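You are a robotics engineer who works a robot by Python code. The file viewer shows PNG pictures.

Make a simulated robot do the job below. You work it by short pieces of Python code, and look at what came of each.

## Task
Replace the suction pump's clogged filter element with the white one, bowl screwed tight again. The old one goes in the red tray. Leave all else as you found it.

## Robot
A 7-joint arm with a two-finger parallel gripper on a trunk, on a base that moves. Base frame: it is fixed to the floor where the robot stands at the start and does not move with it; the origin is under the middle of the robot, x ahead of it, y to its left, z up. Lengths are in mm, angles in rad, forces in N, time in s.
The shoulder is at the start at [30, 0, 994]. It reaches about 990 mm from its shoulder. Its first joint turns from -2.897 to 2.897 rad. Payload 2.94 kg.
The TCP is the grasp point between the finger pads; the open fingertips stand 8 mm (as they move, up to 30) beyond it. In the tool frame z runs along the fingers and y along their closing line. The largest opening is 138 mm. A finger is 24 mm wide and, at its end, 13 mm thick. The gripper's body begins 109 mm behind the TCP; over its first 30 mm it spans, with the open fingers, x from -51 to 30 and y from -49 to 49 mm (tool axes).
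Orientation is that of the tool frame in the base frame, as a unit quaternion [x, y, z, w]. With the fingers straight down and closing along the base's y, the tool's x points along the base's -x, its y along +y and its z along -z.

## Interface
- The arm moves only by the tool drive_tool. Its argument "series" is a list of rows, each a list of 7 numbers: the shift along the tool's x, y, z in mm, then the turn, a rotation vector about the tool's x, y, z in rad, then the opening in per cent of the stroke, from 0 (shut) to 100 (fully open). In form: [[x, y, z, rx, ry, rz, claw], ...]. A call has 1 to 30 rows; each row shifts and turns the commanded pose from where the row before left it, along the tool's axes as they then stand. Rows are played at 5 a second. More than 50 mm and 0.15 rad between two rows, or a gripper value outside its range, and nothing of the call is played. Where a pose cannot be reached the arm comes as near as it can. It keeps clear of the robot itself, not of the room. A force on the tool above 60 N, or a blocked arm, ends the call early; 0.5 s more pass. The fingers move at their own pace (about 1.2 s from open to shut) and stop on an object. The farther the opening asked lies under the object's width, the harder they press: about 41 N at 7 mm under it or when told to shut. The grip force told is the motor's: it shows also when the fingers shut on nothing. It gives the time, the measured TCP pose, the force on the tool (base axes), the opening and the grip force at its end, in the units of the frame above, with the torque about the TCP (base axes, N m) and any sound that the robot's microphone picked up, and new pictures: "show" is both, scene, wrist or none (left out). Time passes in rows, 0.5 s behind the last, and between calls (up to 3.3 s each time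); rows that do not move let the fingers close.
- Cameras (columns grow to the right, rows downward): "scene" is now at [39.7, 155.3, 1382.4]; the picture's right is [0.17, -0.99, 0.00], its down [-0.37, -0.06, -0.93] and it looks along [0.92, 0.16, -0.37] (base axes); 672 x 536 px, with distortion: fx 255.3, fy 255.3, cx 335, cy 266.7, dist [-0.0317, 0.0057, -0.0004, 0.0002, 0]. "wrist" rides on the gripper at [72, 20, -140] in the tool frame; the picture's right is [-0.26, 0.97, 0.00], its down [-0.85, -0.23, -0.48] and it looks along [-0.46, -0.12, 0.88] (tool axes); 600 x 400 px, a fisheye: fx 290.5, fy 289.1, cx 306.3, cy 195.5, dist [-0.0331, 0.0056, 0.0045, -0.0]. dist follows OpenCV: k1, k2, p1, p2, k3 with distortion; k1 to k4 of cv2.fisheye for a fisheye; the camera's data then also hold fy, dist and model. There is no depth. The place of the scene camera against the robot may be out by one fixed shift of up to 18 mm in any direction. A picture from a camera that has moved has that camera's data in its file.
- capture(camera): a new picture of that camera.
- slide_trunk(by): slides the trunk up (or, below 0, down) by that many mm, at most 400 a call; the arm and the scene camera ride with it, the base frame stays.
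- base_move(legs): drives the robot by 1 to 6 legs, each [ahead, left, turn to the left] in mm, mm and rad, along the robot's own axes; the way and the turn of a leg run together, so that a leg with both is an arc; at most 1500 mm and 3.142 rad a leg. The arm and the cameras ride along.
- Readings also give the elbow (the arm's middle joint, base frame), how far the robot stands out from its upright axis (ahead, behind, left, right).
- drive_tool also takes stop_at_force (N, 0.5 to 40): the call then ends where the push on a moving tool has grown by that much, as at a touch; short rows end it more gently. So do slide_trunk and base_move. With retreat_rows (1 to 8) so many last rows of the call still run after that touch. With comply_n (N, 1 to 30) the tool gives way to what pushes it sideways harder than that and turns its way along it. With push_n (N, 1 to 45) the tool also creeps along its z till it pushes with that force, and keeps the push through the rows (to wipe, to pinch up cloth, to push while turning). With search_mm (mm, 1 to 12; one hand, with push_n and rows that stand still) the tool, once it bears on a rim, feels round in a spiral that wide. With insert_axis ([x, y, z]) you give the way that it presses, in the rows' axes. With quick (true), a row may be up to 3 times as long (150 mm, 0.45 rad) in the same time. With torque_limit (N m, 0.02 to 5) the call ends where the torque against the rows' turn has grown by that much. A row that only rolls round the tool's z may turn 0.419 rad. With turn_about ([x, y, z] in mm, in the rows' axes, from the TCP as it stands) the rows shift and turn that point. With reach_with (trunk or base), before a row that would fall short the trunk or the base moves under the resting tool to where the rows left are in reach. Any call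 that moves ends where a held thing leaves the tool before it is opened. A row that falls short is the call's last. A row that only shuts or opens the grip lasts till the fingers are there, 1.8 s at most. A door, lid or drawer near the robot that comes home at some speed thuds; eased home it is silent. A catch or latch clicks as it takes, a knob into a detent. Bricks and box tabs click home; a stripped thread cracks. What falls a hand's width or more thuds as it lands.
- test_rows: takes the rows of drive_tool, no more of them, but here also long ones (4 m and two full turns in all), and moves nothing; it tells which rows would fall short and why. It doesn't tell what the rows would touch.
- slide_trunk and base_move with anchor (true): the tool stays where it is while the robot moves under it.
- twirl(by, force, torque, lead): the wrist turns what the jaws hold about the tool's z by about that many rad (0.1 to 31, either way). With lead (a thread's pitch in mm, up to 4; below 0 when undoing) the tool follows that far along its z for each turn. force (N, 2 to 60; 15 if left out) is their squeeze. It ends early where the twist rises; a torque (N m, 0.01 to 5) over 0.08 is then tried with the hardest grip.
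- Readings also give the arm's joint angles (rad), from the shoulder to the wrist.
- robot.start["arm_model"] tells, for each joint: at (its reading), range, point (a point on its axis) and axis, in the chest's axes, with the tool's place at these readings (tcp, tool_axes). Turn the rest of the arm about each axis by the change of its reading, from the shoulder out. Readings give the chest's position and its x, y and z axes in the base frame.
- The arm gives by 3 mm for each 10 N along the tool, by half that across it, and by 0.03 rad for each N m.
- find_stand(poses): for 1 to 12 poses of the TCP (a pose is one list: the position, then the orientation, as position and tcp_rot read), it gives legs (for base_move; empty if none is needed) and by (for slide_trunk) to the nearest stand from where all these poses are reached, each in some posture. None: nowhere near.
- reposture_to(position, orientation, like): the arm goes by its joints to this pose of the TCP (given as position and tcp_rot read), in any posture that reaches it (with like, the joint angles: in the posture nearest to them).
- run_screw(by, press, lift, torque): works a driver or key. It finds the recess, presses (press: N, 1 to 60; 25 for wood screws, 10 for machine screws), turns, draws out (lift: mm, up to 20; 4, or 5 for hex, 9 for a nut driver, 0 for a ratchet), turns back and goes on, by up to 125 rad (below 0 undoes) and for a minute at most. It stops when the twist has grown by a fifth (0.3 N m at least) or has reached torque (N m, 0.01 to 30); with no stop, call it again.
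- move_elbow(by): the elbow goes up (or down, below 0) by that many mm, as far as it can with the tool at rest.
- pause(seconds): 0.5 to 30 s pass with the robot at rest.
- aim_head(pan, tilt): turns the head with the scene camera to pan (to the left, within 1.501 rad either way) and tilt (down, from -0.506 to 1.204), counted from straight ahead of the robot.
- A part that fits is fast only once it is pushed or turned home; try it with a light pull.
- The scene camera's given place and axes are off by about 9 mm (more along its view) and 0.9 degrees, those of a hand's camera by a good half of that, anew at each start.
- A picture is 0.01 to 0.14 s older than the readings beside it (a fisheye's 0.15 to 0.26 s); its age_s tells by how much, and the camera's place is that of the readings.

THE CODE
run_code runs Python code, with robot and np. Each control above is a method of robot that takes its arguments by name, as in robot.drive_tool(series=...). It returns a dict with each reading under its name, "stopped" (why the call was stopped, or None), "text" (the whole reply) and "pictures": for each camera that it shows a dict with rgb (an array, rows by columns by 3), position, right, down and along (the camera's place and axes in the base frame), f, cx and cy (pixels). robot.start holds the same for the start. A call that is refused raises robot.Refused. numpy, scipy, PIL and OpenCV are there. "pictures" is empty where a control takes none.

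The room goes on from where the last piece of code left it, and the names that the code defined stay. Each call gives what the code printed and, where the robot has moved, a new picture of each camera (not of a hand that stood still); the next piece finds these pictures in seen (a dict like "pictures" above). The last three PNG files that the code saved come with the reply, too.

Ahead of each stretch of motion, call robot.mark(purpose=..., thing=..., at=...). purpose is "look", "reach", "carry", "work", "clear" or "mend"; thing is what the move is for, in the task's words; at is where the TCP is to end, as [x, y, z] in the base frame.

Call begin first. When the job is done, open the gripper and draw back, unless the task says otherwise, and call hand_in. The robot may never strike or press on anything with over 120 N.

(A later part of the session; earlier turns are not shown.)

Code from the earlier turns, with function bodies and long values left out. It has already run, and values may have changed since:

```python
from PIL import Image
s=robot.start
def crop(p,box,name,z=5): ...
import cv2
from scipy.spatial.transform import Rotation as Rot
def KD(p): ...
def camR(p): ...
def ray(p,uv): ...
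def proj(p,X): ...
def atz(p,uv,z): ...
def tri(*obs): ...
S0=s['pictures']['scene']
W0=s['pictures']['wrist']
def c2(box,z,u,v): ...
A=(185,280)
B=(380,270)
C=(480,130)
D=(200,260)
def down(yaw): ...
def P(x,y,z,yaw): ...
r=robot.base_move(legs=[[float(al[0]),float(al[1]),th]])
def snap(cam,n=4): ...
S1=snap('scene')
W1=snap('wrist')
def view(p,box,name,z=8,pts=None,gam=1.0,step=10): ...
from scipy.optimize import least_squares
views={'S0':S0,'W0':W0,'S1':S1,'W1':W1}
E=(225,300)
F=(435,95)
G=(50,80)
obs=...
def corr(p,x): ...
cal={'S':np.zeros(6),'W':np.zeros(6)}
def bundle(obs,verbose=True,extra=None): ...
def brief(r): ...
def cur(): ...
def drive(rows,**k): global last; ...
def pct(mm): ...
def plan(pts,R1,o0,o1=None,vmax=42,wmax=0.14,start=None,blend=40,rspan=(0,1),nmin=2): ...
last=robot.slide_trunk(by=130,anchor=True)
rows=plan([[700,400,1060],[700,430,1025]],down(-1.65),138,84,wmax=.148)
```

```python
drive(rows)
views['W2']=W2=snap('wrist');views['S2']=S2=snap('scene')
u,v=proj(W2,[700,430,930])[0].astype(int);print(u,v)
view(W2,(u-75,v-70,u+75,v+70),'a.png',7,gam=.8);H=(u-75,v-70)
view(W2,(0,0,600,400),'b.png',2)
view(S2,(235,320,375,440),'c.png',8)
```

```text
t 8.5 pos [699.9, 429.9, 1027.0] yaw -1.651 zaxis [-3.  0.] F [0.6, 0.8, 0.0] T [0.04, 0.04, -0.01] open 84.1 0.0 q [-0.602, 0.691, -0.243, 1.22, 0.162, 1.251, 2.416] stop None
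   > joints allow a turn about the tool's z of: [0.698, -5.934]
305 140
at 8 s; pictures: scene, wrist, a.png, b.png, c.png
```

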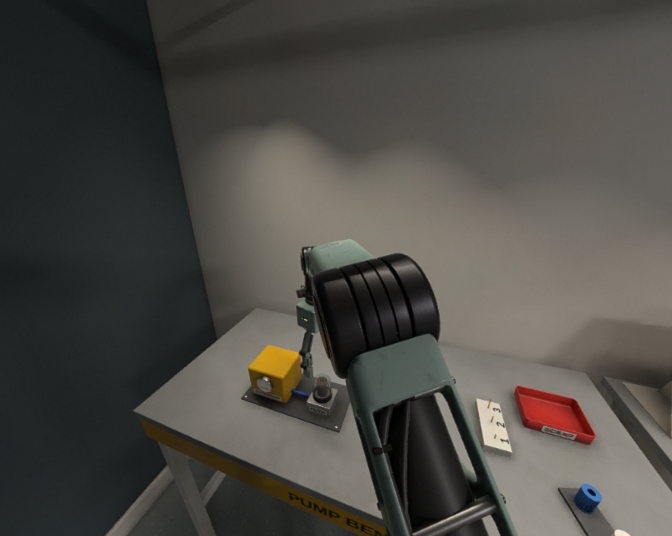

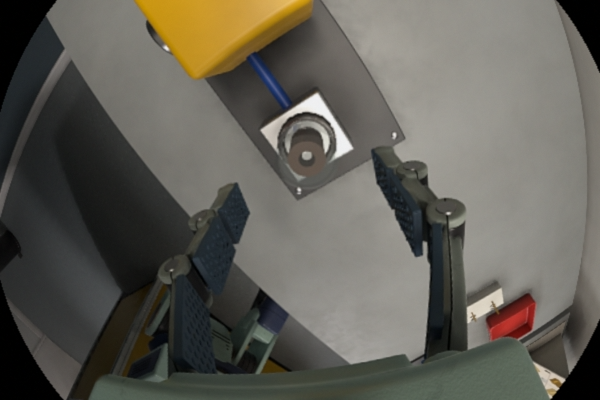

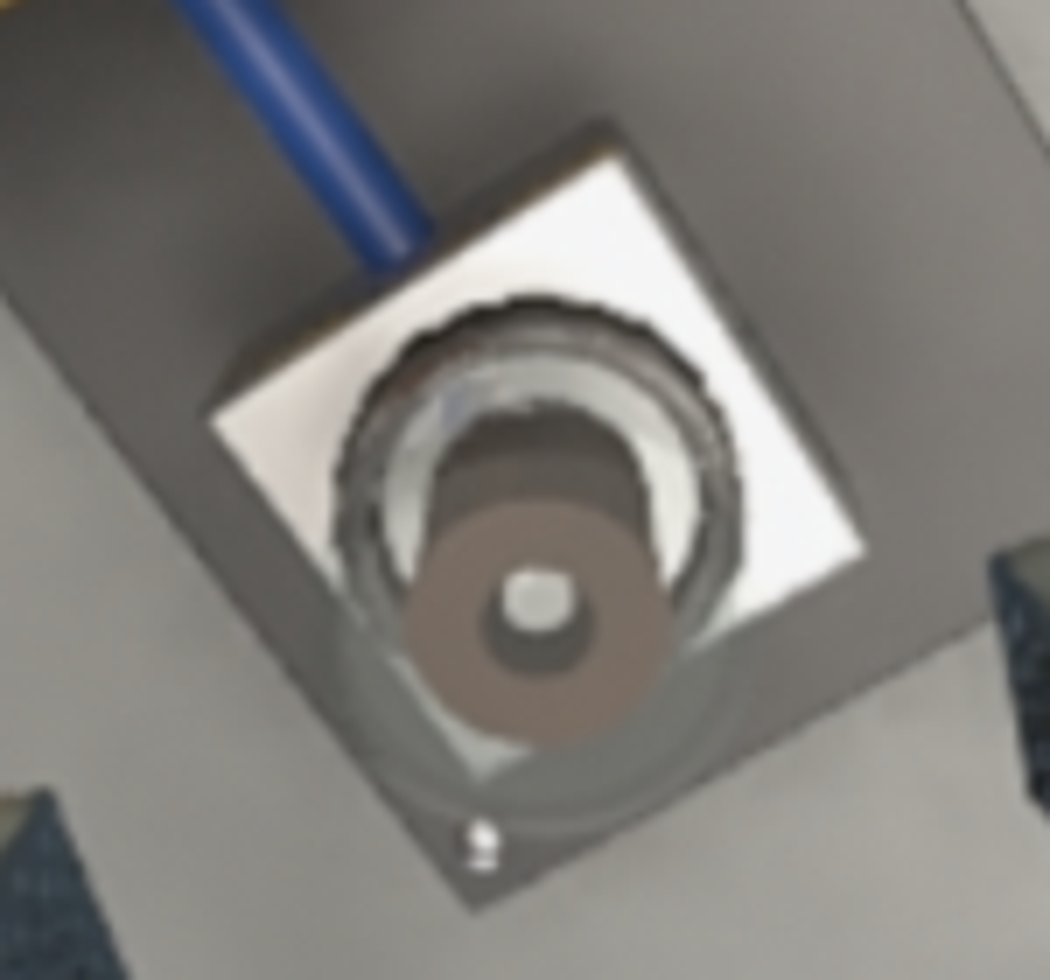

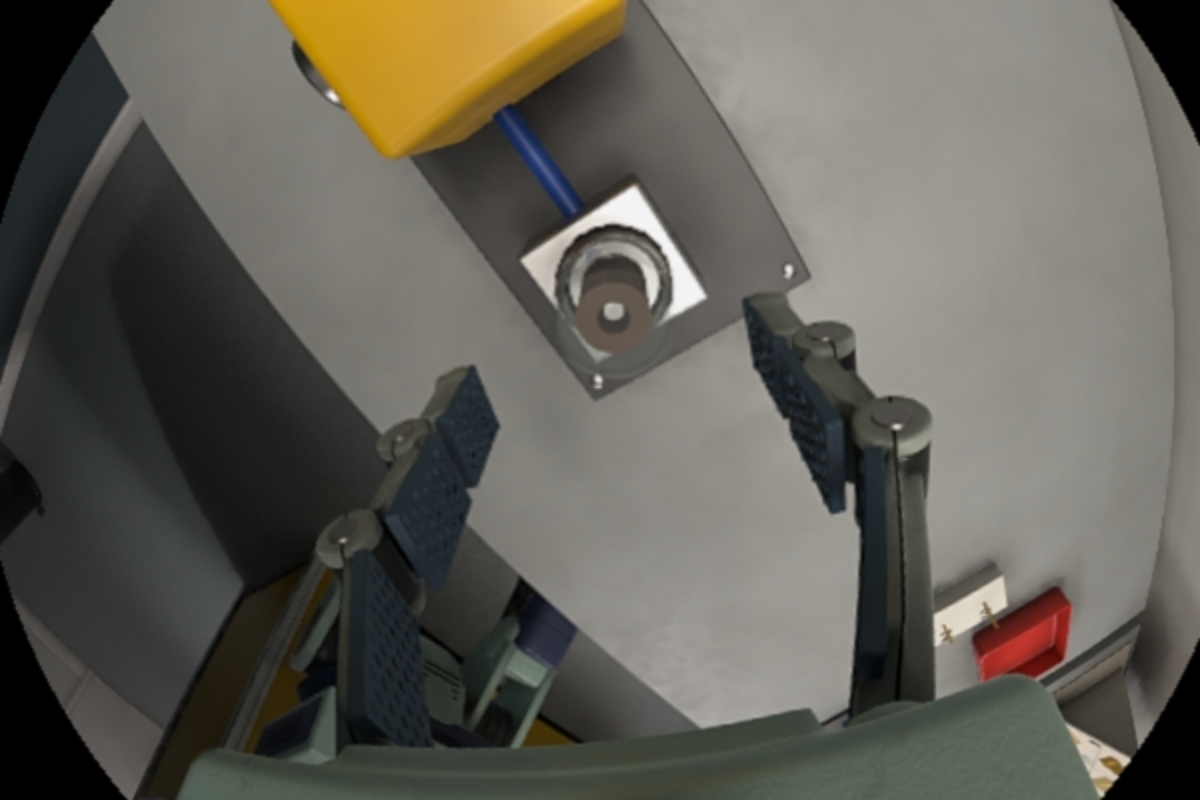

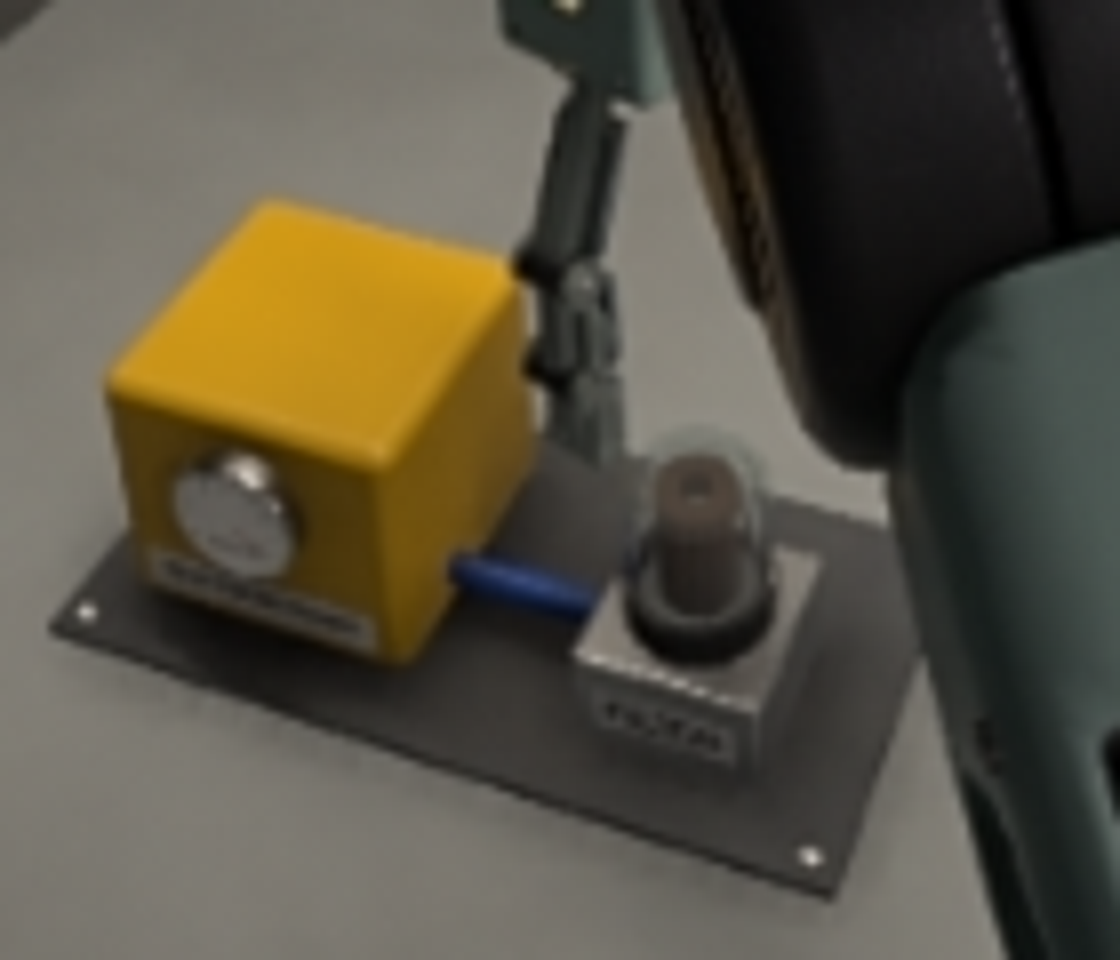

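```python
I=(235,320)
def add(v,box,z,d):
    for n,uv in d.items(): obs.setdefault(n,{})[v]=c2(box,z,*uv)
add('W2',H,7,{'old':(538,621),'b1':(478,784),'b2':(208,420),'b3':(615,152),'b4':(868,548),'pc1':(475,913)})
add('W2',(0,0),2,{'pc2':(811,277)})
add('S2',I,8,{'old':(697,485),'b1':(760,705),'b2':(574,655),'b4':(822,556),'pc1':(832,895),'screw1':(811,856),'screw2':(87,610),'y1':(380,462)})
add('S1',E,8,{'b4':(903,440),'pc2':(1046,447)})
add('S0',A,8,{'pc2':(960,311)})
def extra(c,X):
    b=np.array([X[k] for k in ('b1','b2','b3','b4')])
    return np.r_[(b[:,2]-b[:,2].mean())/.2,(b.mean(0)-X['old'])[:2]/.4,(X['pc1'][2]-X['pc2'][2])/.3,(X['blue'][2]-X['white'][2])/.3]
X=bundle(obs,extra=extra)
def cw(p): return corr(p,cal['W'])
def cs(p): return corr(p,cal['S'])
def circ(c,r,z,n=48): a=np.linspace(0,2*np.pi,n,endpoint=False);return np.c_[c[0]+r*np.cos(a),c[1]+r*np.sin(a),np.full(n,z)]
zt=X['old'][2];zb=X['b1'][2];q=cw(W2)
def wid(q,box,z,a,b,h): return np.linalg.norm(atz(q,c2(box,z,*a),h)-atz(q,c2(box,z,*b),h))
print('elem',wid(q,H,7,(405,622),(671,622),zt),'hole',wid(q,H,7,(482,622),(595,622),zt),'post',wid(q,H,7,(501,600),(575,600),zt-8),'collar',wid(q,H,7,(333,510),(745,510),zb+12),'bowl',wid(q,H,7,(332,640),(745,640),zt+5))
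c0=X['old'][:2]
mod=np.vstack([circ(c0,30,zb+2),circ(c0,30,zb+14),circ(c0,16,zt),circ(c0,24,zt+6)])
view(W2,(H[0],H[1],H[0]+150,H[1]+140),'a.png',7,proj(q,mod),.8)
view(W1,(470,125,550,205),'b.png',12,proj(cw(W1),mod),.7)
view(W0,(530,180,600,250),'c.png',12,proj(cw(W0),mod),.7)
```

```text
cost 16.472989729207214 98
S [20.44  4.01  2.71] [-0.22 -0.13  0.21] W [-0.91 -2.62 -4.18] [ 0.23 -0.26  0.  ] sdW [1.53 2.79 4.46] [0.23 0.22 0.22]
old [698.05 427.84 953.77] [0.91 1.04 5.23]
screw1 [662.62 359.04 858.27] [1.25 1.23 5.53]
screw2 [595.68 641.37 859.53] [2.06 2.98 5.83]
pc1 [655.79 345.57 857.18] [0.97 0.91 5.42]
b1 [673.33 386.58 897.75] [0.94 0.95 5.32]
b2 [657.77 452.58 897.76] [1.14 1.23 5.33]
y1 [641.85 520.9  961.86] [1.58 2.05 5.41]
blue [ 785.36 -165.12  905.76] [2.67 2.51 5.69]
white [ 723.81 -198.9   905.76] [2.6  2.85 5.69]
r1 [ 685.81 -190.91  855.9 ] [2.55 2.77 5.81]
r2 [ 711.83 -237.6   856.9 ] [2.82 3.1  5.94]
r3 [ 797.13 -126.42  859.35] [2.73 2.49 5.97]
p1 [819.83 -36.72 874.32] [2.51 1.88 5.87]
p2 [805.28  21.17 874.68] [2.27 1.6  5.86]
t1 [ 961.52 -209.96  885.02] [4.58 3.5  6.43]
b3 [723.28 468.61 897.75] [1.05 1.28 5.33]
b4 [738.63 402.96 897.74] [0.86 0.98 5.33]
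pc2 [802.55 380.54 857.18] [0.92 0.95 5.43]
elem 30.338285650275317 hole 12.872400492390973 post 8.70033427508592 collar 55.42451991976042 bowl 46.28768425160551
at 8 s; pictures: a.png, b.png, c.png
```

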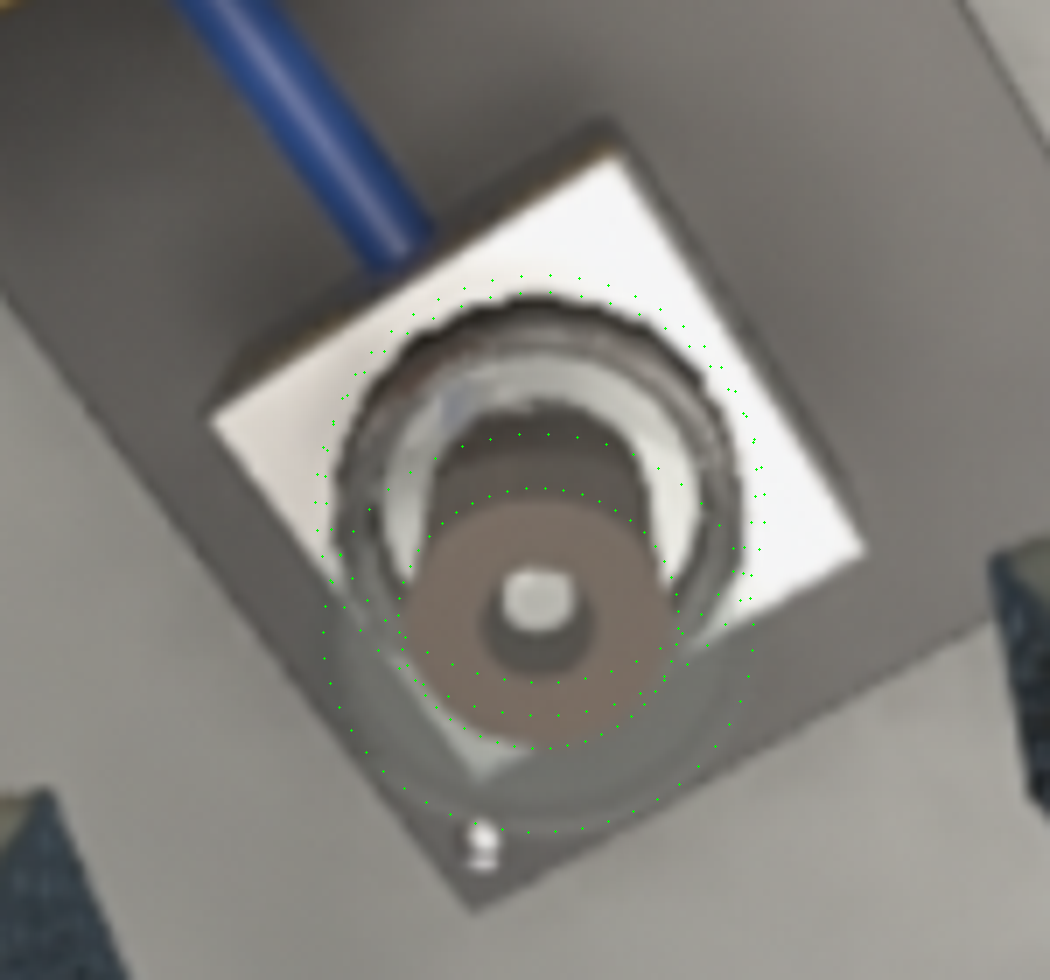

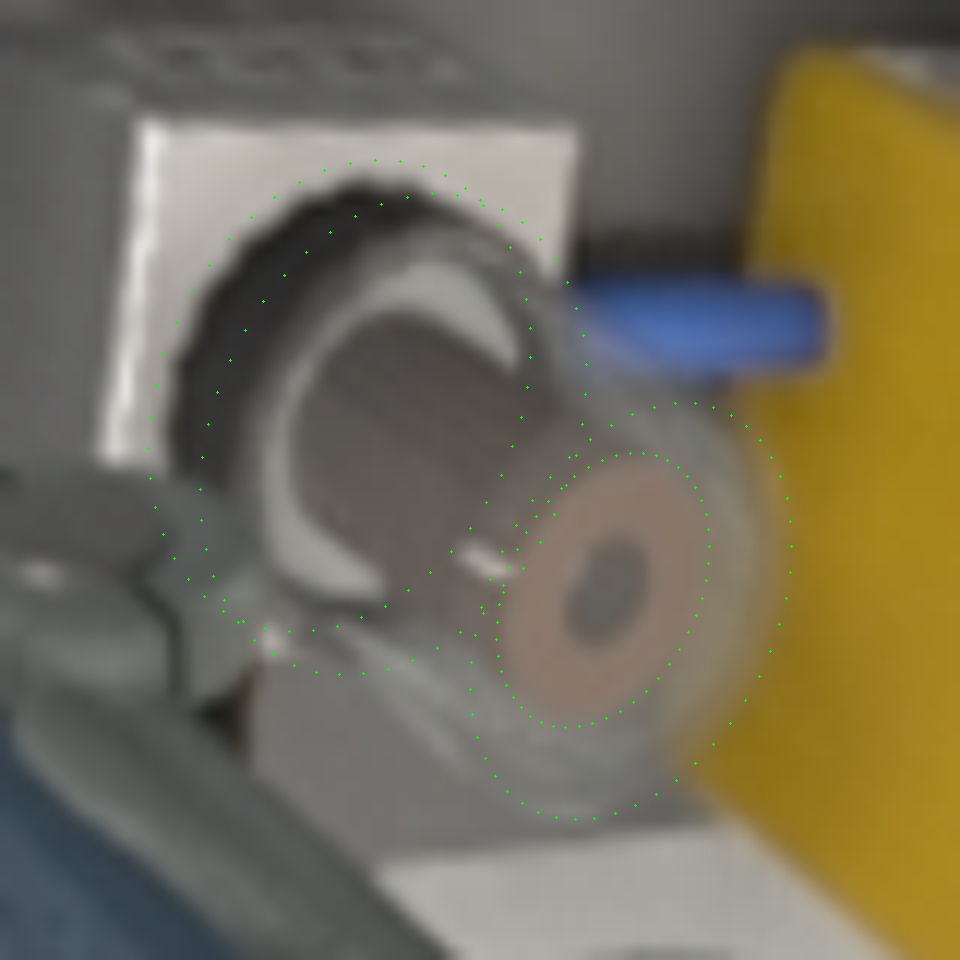

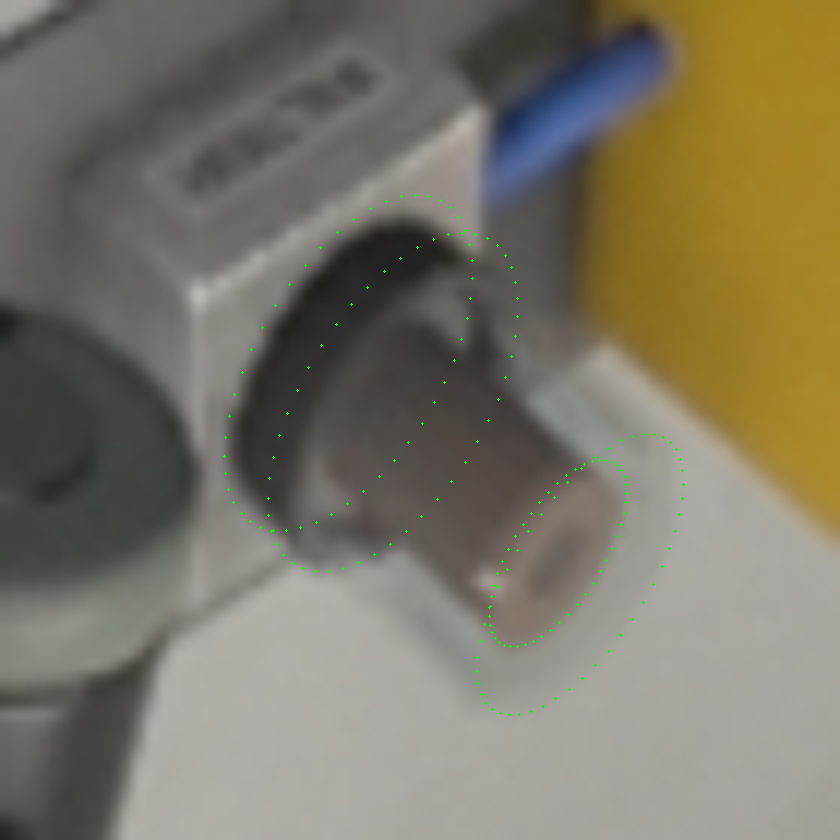

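```python
def side(ps,name):
    ims=[]
    for p,box,z in ps:
        view(p,box,'/tmp/t.jpg',z,gam=.55);ims.append(np.array(Image.open('/tmp/t.jpg')))
    Image.fromarray(np.hstack(ims)).save(name)
side([(W1,(125,195,215,330),7),(W1,(415,138,510,273),7)],'a.png')
side([(W2,(180,175,260,300),8),(W2,(360,138,440,263),8)],'b.png')
def toolcam(p,pos,rot):
    R=Rot.from_quat(rot).inv();q=dict(p);q['position']=R.apply(np.array(p['position'])-pos)
    for k in('right','down','along'):q[k]=R.apply(np.array(p[k]))
    return q
T0=toolcam(W2,last['position'],last['tcp_rot']);print(T0['position'],T0['right'],T0['down'],T0['along'],cw(T0)['position'])
```

```text
[  72.51   20.53 -141.37] [-0.26  0.97 -0.  ] [-0.85 -0.23 -0.47] [-0.46 -0.12  0.88] [  76.89   20.77 -143.79]
at 8 s; pictures: a.png, b.png
```

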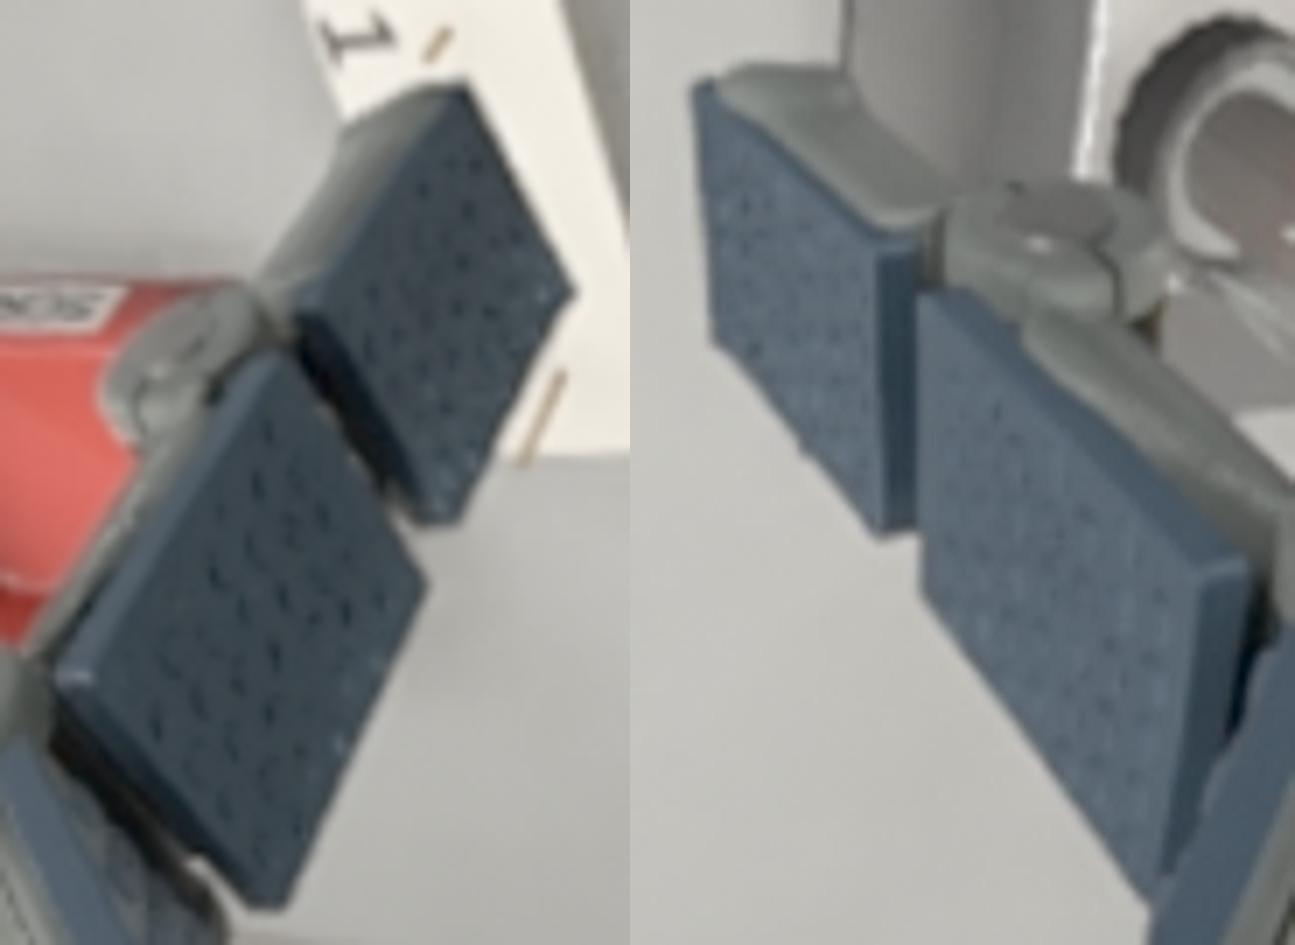

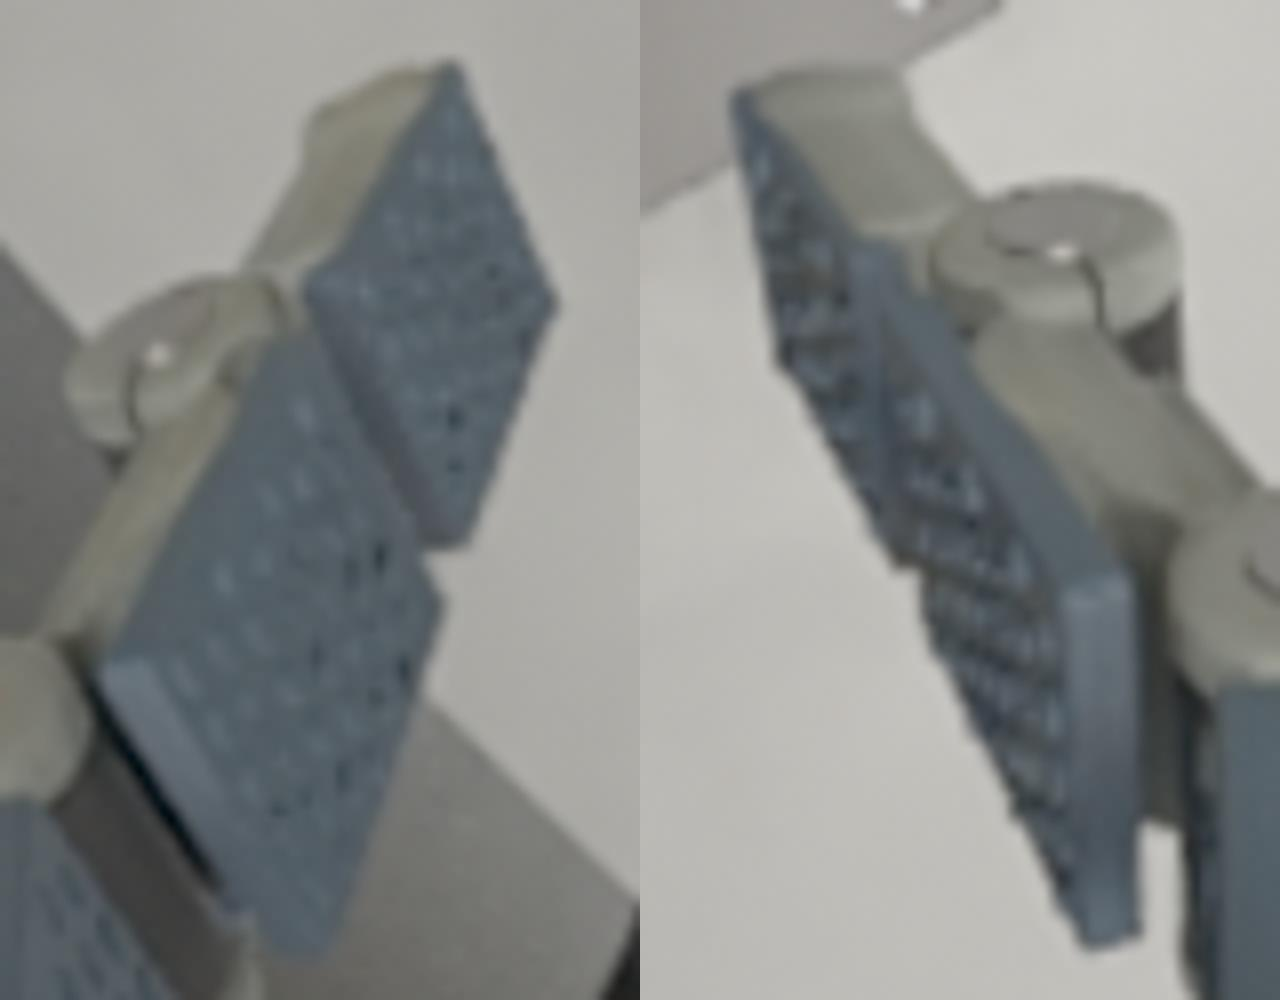

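```python
# (side y, side x, station) -> pixel ; stations: 0 tip,1 distal pad rear,2 middle pad rear
fo=[]
def f_add(op,sy,box,z,dx,d):
    for (sx,k),(u,v) in d.items(): fo.append((op,sy,sx,k,c2(box,z,u-dx,v)))
f_add(137.9,-1,(125,195),7,0,{(1,0):(467,78),(-1,0):(578,293),(1,1):(322,308),(-1,1):(458,526),(1,2):(90,680),(-1,2):(285,912)})
f_add(137.9,1,(415,138),7,630,{(1,0):(690,82),(-1,0):(712,342),(1,1):(878,255),(-1,1):(880,538),(1,2):(1200,572)})
f_add(84.1,-1,(180,175),8,0,{(1,0):(458,58),(-1,0):(560,302),(1,1):(335,290),(-1,1):(468,548),(1,2):(143,662),(-1,2):(325,960)})
f_add(84.1,1,(360,138),8,640,{(1,0):(728,90),(-1,0):(776,362),(-1,1):(893,572),(1,2):(1068,595),(-1,2):(1085,950)})
def f_res(cW,g):
    # g: half width, tip z at 138, tip z at 84, len1, len2, y offs x3
    P_=np.array([[sx*g[0],sy*(op/2+g[5+k]),(g[1] if op>100 else g[2])-(0,g[3],g[4])[k]] for op,sy,sx,k,_ in fo])
    return (proj(corr(T0,cW),P_)-np.array([f[4] for f in fo])).ravel()
def rr(x): return np.r_[f_res(x[:6],x[6:])/.4,x[:3]/3.5,x[3:6]/.006,(x[7]-8)/.7,x[11]/.7]
so=least_squares(rr,np.r_[np.zeros(6),11,8,26,25,55,0,0,0],x_scale='jac');x=so.x;sd=np.sqrt(np.diag(np.linalg.inv(so.jac.T@so.jac)))
print(so.cost,x[:3],np.degrees(x[3:6]),x[6:],sd);print(f_res(x[:6],x[6:]));print(corr(T0,x[:6])['position'])
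covW=np.linalg.inv(so.jac.T@so.jac)[:6,:6]+np.diag([.3**2]*3+[0]*3);muW=x[:6].copy();LW=np.linalg.cholesky(np.linalg.inv(covW)).T;gf=x[6:]
def extra2(c,X): return np.r_[extra(c,X),LW@(c['W']-muW)]
X=bundle(obs,extra=extra2)
```

```text
20.709964956445482 [-0.31 -5.49  4.83] [-0.24 -0.28 -0.05] [11.56  7.73 25.37 32.6  71.78  0.16  1.4   2.71] [0.33 0.61 0.93 0.   0.   0.   0.07 0.69 0.72 0.34 0.53 0.27 0.26 0.23]
[ 0.26  0.28 -0.05 -0.48 -0.65 -0.42 -0.08  0.66 -0.15 -0.07 -0.13 -0.08 -0.23  0.16 -0.1  -0.68 -0.27 -0.51 -0.    0.46 -0.17  0.35 -0.08  0.6  -0.09  0.37
  0.4  -0.97 -0.01  0.2   0.17  0.6   0.31 -0.66 -0.08  0.2   0.13 -0.03  0.27  0.21 -0.04 -0.09  0.47 -0.06]
[  75.03   20.9  -134.51]
cost 22.160862885279027 104
S [22.34  9.08  8.41] [-0.31 -0.21  0.19] W [-0.5  -3.98  2.79] [ 0.27 -0.22 -0.11] sdW [0.45 0.78 1.49] [0.18 0.1  0.08]
old [698.3  426.52 948.77] [0.54 0.64 1.62]
screw1 [663.47 358.39 853.32] [1.03 1.1  2.24]
screw2 [596.29 639.06 854.65] [1.27 2.61 2.63]
pc1 [656.53 344.8  852.55] [0.67 0.72 1.83]
b1 [673.88 385.54 893.02] [0.62 0.7  1.68]
b2 [658.22 451.02 893.03] [0.68 0.79 1.68]
y1 [642.55 519.29 956.47] [1.02 1.81 2.17]
blue [ 787.27 -163.5   899.86] [1.83 2.08 2.56]
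white [ 725.96 -197.37  899.86] [1.58 2.4  2.56]
r1 [ 687.96 -189.39  850.28] [1.63 2.26 2.78]
r2 [ 714.03 -235.92  851.21] [1.83 2.59 2.99]
r3 [ 798.88 -124.89  853.57] [2.1  2.11 3.07]
p1 [821.33 -35.41 868.47] [2.06 1.55 2.98]
p2 [806.62  22.34 868.95] [1.92 1.27 2.99]
t1 [ 963.26 -208.06  878.83] [3.87 3.19 3.68]
b3 [723.2  467.   893.02] [0.68 0.82 1.7 ]
b4 [738.58 401.9  893.  ] [0.65 0.75 1.69]
pc2 [802.08 379.73 852.55] [0.83 0.82 1.85]
at 8 s; pictures: none, as the robot has not moved
```

```python
ax=np.array([698.3,426.6])
robot.mark(purpose="reach",thing="filter bowl",at=[698.3,426.6,947])
drive(plan([[*ax,1000],[*ax,947]],down(-1.90),84,64,vmax=22))
views['W3']=W3=snap('wrist');q=cw(W3)
zt=X['old'][2];zb=X['b1'][2]
mod=np.vstack([circ(ax,27.7,zb+2),circ(ax,15.1,zt),circ(ax,6.4,zt,16),circ(ax,23,zt+5)]+[X[k] for k in('b1','b2','b3','b4')])
J=(215,95);view(W3,(215,95,400,280),'a.png',6,proj(q,mod),.8)
```

```text
t 10.2 pos [699.9, 425.8, 947.3] yaw -1.902 zaxis [-6.  1.] F [0.0, 0.0, 0.1] T [0.0, -0.01, -0.02] open 64.4 0.0 q [-0.63, 0.768, -0.283, 1.335, 0.225, 1.07, 2.616] stop None
   > joints allow a turn about the tool's z of: [0.698, -6.283]
at 10 s; pictures: scene, wrist, a.png
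```

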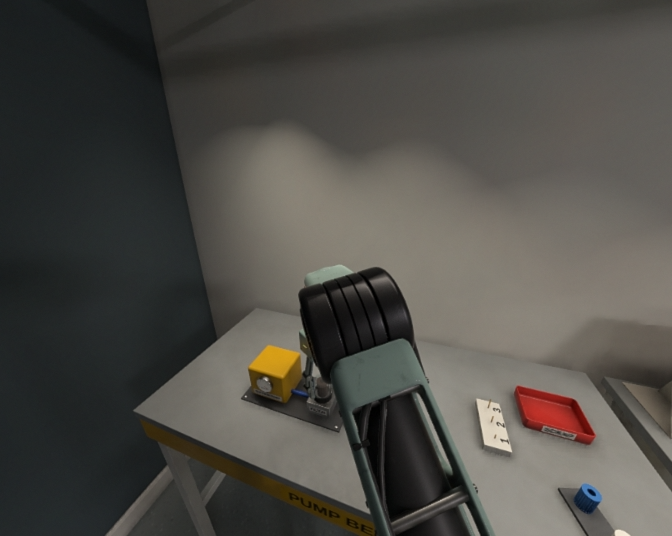

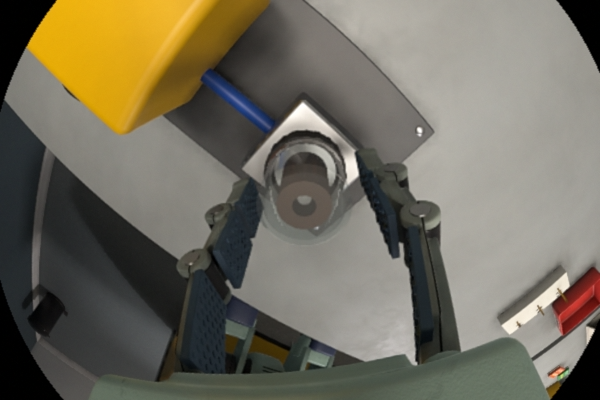

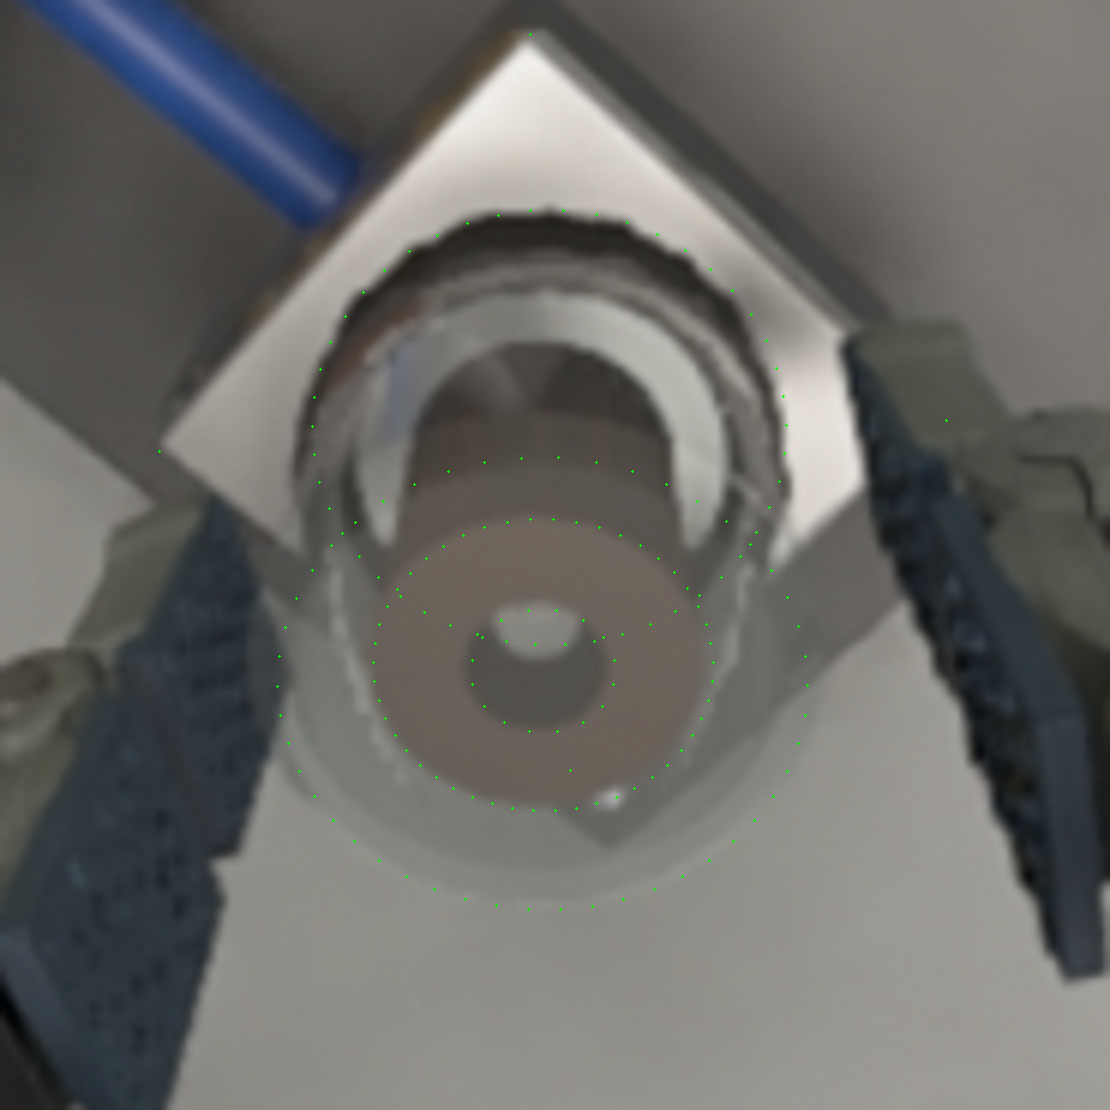

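```python
am=s['arm_model']
def fk(r):
    qj=np.array(r['joint angles'])-np.array(am['at']);p=np.array(am['tcp'],float);R=Rot.from_matrix(np.array(am['tool_axes']).T)
    for i in range(6,-1,-1):
        a=np.array(am['axis'][i]);Ri=Rot.from_rotvec(a/np.linalg.norm(a)*qj[i]);o=np.array(am['point'][i]);p=o+Ri.apply(p-o);R=Ri*R
    Rc=Rot.from_matrix(np.array(r['chest axes']).T);return np.array(r['chest position'])+Rc.apply(p),Rc*R
def ps(p,R): M=R.as_matrix();return '%s yaw %.4f tilt %s'%(p,np.arctan2(-M[1,0],-M[0,0]),(M[:2,2]*1000).round(1))
Rtc=Rot.from_quat([0,1,0,0]).inv()*Rot.from_matrix(camR(W0));print(Rtc.as_matrix().T.round(4).tolist())
def fromcam(p):
    R=Rot.from_matrix(camR(p))*Rtc.inv();return np.array(p['position'])-R.apply([72,20,-140]),R
for n in('W0','W1','W2','W3'):print(n,ps(*fromcam(views[n])))
print('fk0',ps(*fk(s)));print('fk1',ps(*fk(r)));print('fk3',ps(*fk(last)));print('read',ps(*cur()))
for i in range(3):
    c=robot.capture(camera='wrist');print(c['pictures']['wrist']['position'],c['pictures']['wrist']['along'].tolist(),c.get('position'))
print(c['text'])
add('W3',J,6,{'old':(536,666),'b2':(158,445),'b3':(527,35)})
obs['pc2']['W3']=(434,131.7)
```

```text
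[[-0.262, 0.9651, -0.0001], [-0.8492, -0.2306, -0.4751], [-0.4585, -0.1244, 0.8799]]
W0 [ 456.8   13.2 1080.3] yaw -0.0000 tilt [0. 0.]
W1 [ 700.8   157.94 1081.02] yaw 0.4026 tilt [1.6 0.2]
W2 [ 700.62  430.33 1028.36] yaw -1.6510 tilt [-2.  -0.1]
W3 [700.03 426.76 946.76] yaw -1.9004 tilt [-5.3 -0.6]
fk0 [ 456.09   14.43 1081.66] yaw 0.0019 tilt [0.7 0.2]
fk1 [ 699.11  158.43 1081.94] yaw 0.4040 tilt [0.5 0.5]
fk3 [700.23 426.8  947.61] yaw -1.8992 tilt [-1.5  0.8]
read [699.9 425.8 947.3] yaw -1.9018 tilt [-5.6  0.9]
[ 743.   488.5 1086.5] [-0.2708, -0.3941, -0.8783] None
[ 743.   488.5 1086.5] [-0.2708, -0.3941, -0.8783] None
[ 743.   488.5 1086.5] [-0.2708, -0.3941, -0.8783] None
taken
at 10 s; pictures: none, as the robot has not moved
```

```python
X=bundle(obs,extra=extra2,verbose=False);print(X['old'],X['b2'],cal['W'][:3],np.degrees(cal['W'][3:]))
TN=dict(W0);TN['position']=np.array([72.,20,-140]);TN['right'],TN['down'],TN['along']=Rtc.as_matrix().T
print('in tool',atz(cw(T0),obs['old']['W3'],947.2-X['old'][2]))
ax=X['old'][:2].copy()
def best():
    p1,R1=cur();p2,R2=fk(last);return (p1+p2)/2,Rot.concatenate([R1,R2]).mean()
rows=plan([[*ax,947]],down(-1.90),64,52,start=best())+[[0,0,0,0,0,0,0],[0]*7,[0]*7]
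drive(rows);print(ps(*fk(last)))
views['W4']=W4=snap('wrist');print(ps(*fromcam(W4)))
view(W4,(215,95,400,280),'a.png',6,None,.8)
```

```text
[698.12 426.92 948.35] [658.19 451.55 892.48] [-0.42 -3.83  2.36] [ 0.33 -0.25 -0.11]
in tool [-0.72 -1.71 -1.15]
t 11.6 pos [697.8, 426.0, 947.0] yaw -1.899 zaxis [ 4. -2.] F [-0.6, 0.0, 0.3] T [0.03, 0.0, 0.0] open 51.1 40.1 q [-0.637, 0.763, -0.284, 1.346, 0.222, 1.063, 2.621] stop None
   > mean force: [0.25, -0.86, 0.11]
   > joints allow a turn about the tool's z of: [0.698, -6.283]
[697.33 426.77 947.21] yaw -1.8986 tilt [ 1.4 -0.4]
[698.27 427.57 947.  ] yaw -1.9003 tilt [2.1 0.2]
at 12 s; pictures: scene, wrist, a.png
```

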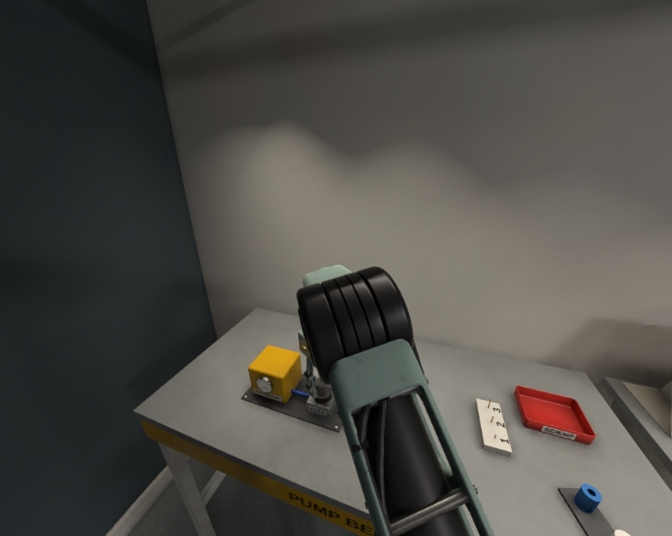

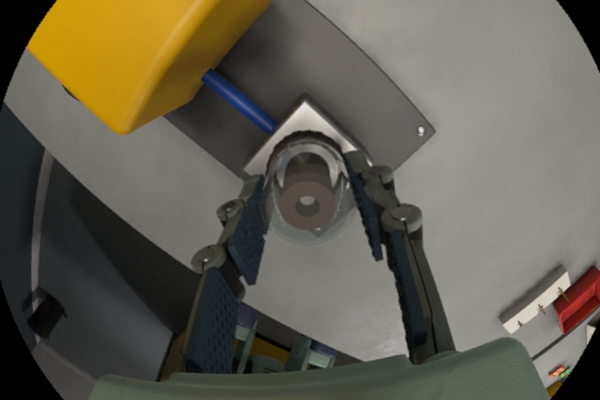

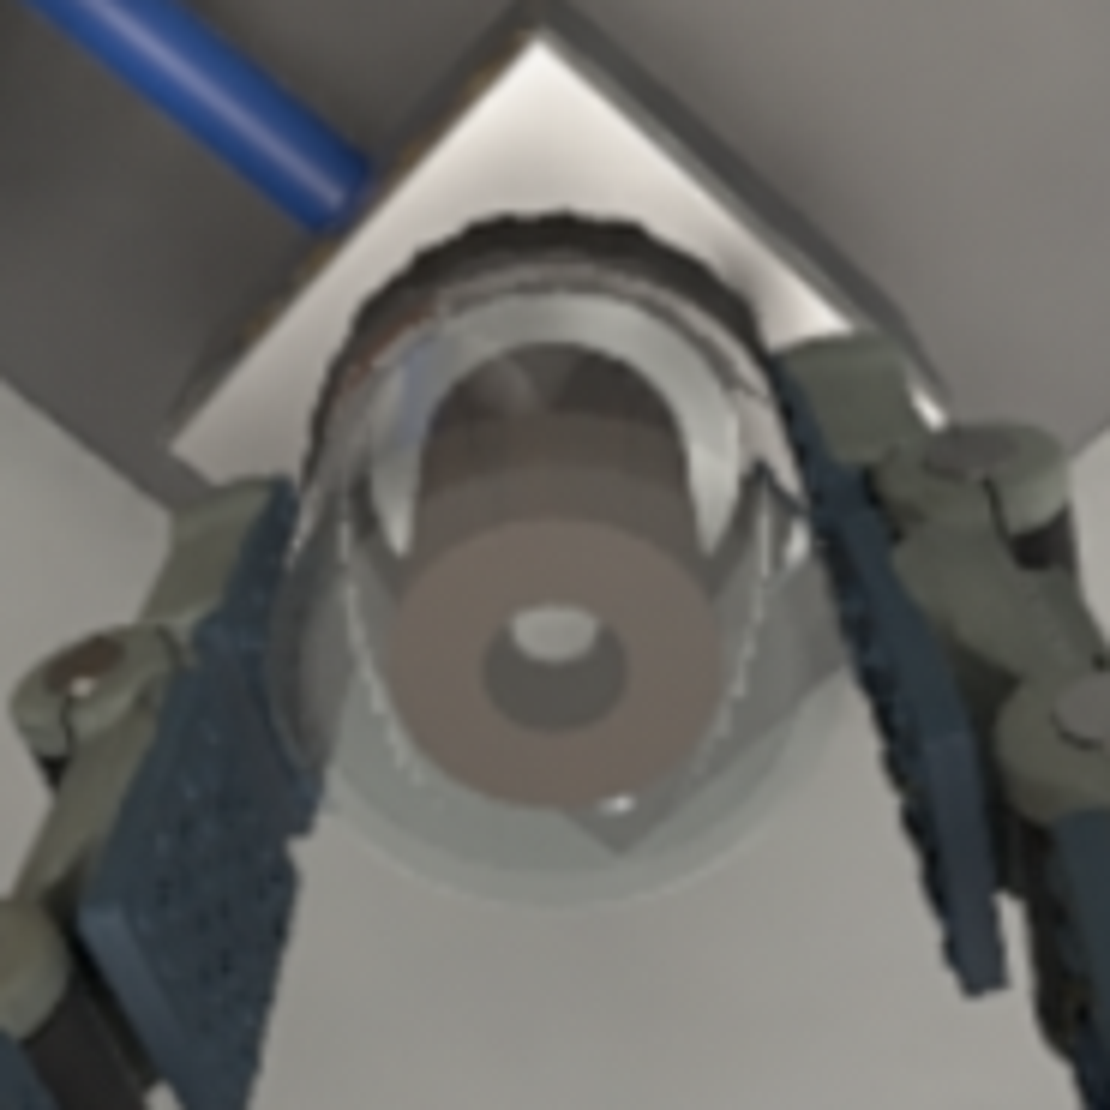

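```python
def atx(p,uv,x):
    o,d=ray(p,uv); return o+d*(x-o[0])/d[0]
tq=cw(T0)
for n,uv,xx in [('L tip',(286,476),11.5),('R tip',(763,348),11.5),('L mid',(105,912),11.5),('R mid',(922,745),11.5),('R mid far',(968,996),-11.5),('L dist rear far',(312,835),-11.5),('W3 L tip',(218,494),11.5),('W3 R tip',(836,340),11.5),('W3 R mid far',(1062,980),-11.5)]:
    print(n,atx(tq,c2(J,6,*uv),xx))
c0=X['old'][:2]
mod=np.vstack([circ(c0,27.5,894),circ(c0,27.5,907),circ(c0,24,953)])
def stretch(p,lo,hi): q=dict(p);q['rgb']=np.clip((np.asarray(p['rgb'],float)-lo)/(hi-lo)*255,0,255);return q
view(stretch(W1,10,170),(470,125,550,205),'b.png',12,proj(cw(W1),mod),.8)
view(stretch(S1,10,170),(298,325,346,385),'c.png',16,proj(cs(S1),mod),.8)
view(stretch(W2,60,180),(265,100,350,200),'a.png',10,proj(cw(W2),mod),1)
```

```text
L tip [ 11.5  -26.07  29.5 ]
R tip [11.5  25.57 31.92]
L mid [ 11.5  -29.1  -44.04]
R mid [ 11.5   27.75 -45.11]
R mid far [-11.5   27.99 -44.44]
L dist rear far [-11.5  -26.65  -4.15]
W3 L tip [ 11.5  -33.86  29.5 ]
W3 R tip [11.5  32.98 29.27]
W3 R mid far [-11.5   34.87 -45.17]
at 12 s; pictures: b.png, c.png, a.png
```

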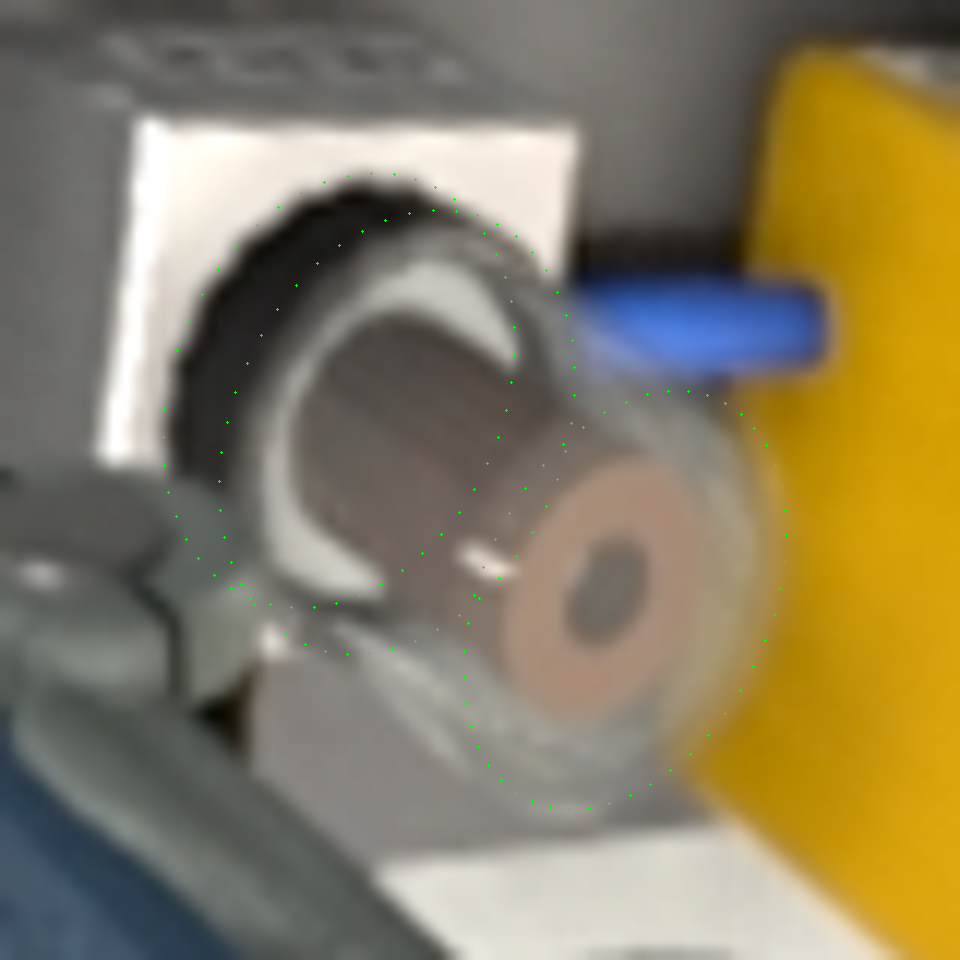

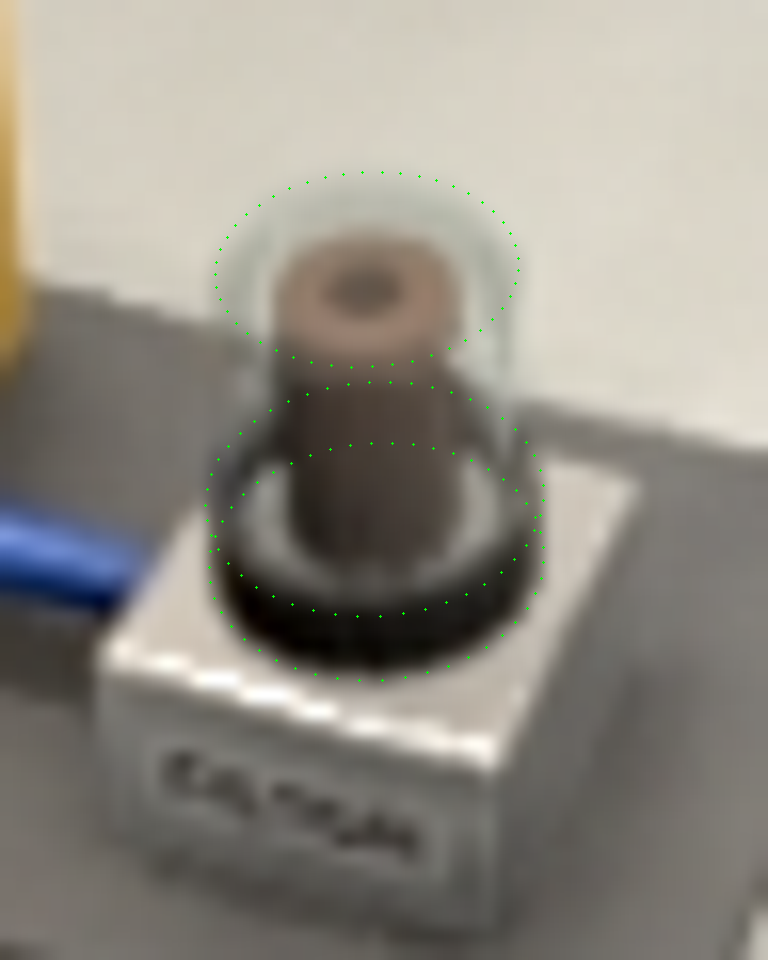

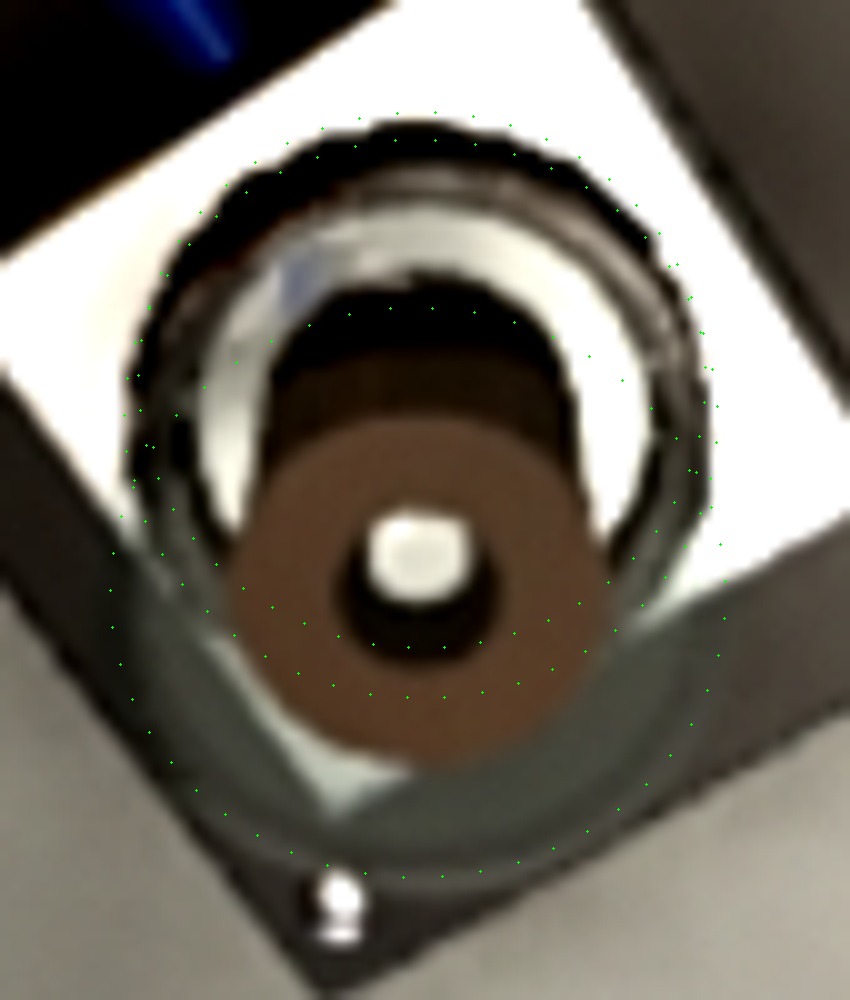

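```python
robot.mark(purpose="work",thing="filter bowl",at=[698,427,947])
drive([[0,0,0,0,0,-0.03,0]]*3,torque_limit=2.5)
W5=snap('wrist');view(W5,(215,95,400,280),'a.png',6,None,.8)
```

```text
t 12.6 pos [697.7, 426.0, 947.1] yaw -1.822 zaxis [ 3. -0.] F [2.8, 0.0, 0.5] T [-0.05, 0.01, -0.3] open 51.1 39.4 q [-0.628, 0.759, -0.269, 1.347, 0.208, 1.059, 2.552] stop None
   > joints allow a turn about the tool's z of: [0.873, -6.283]
at 13 s; pictures: scene, wrist, a.png
```

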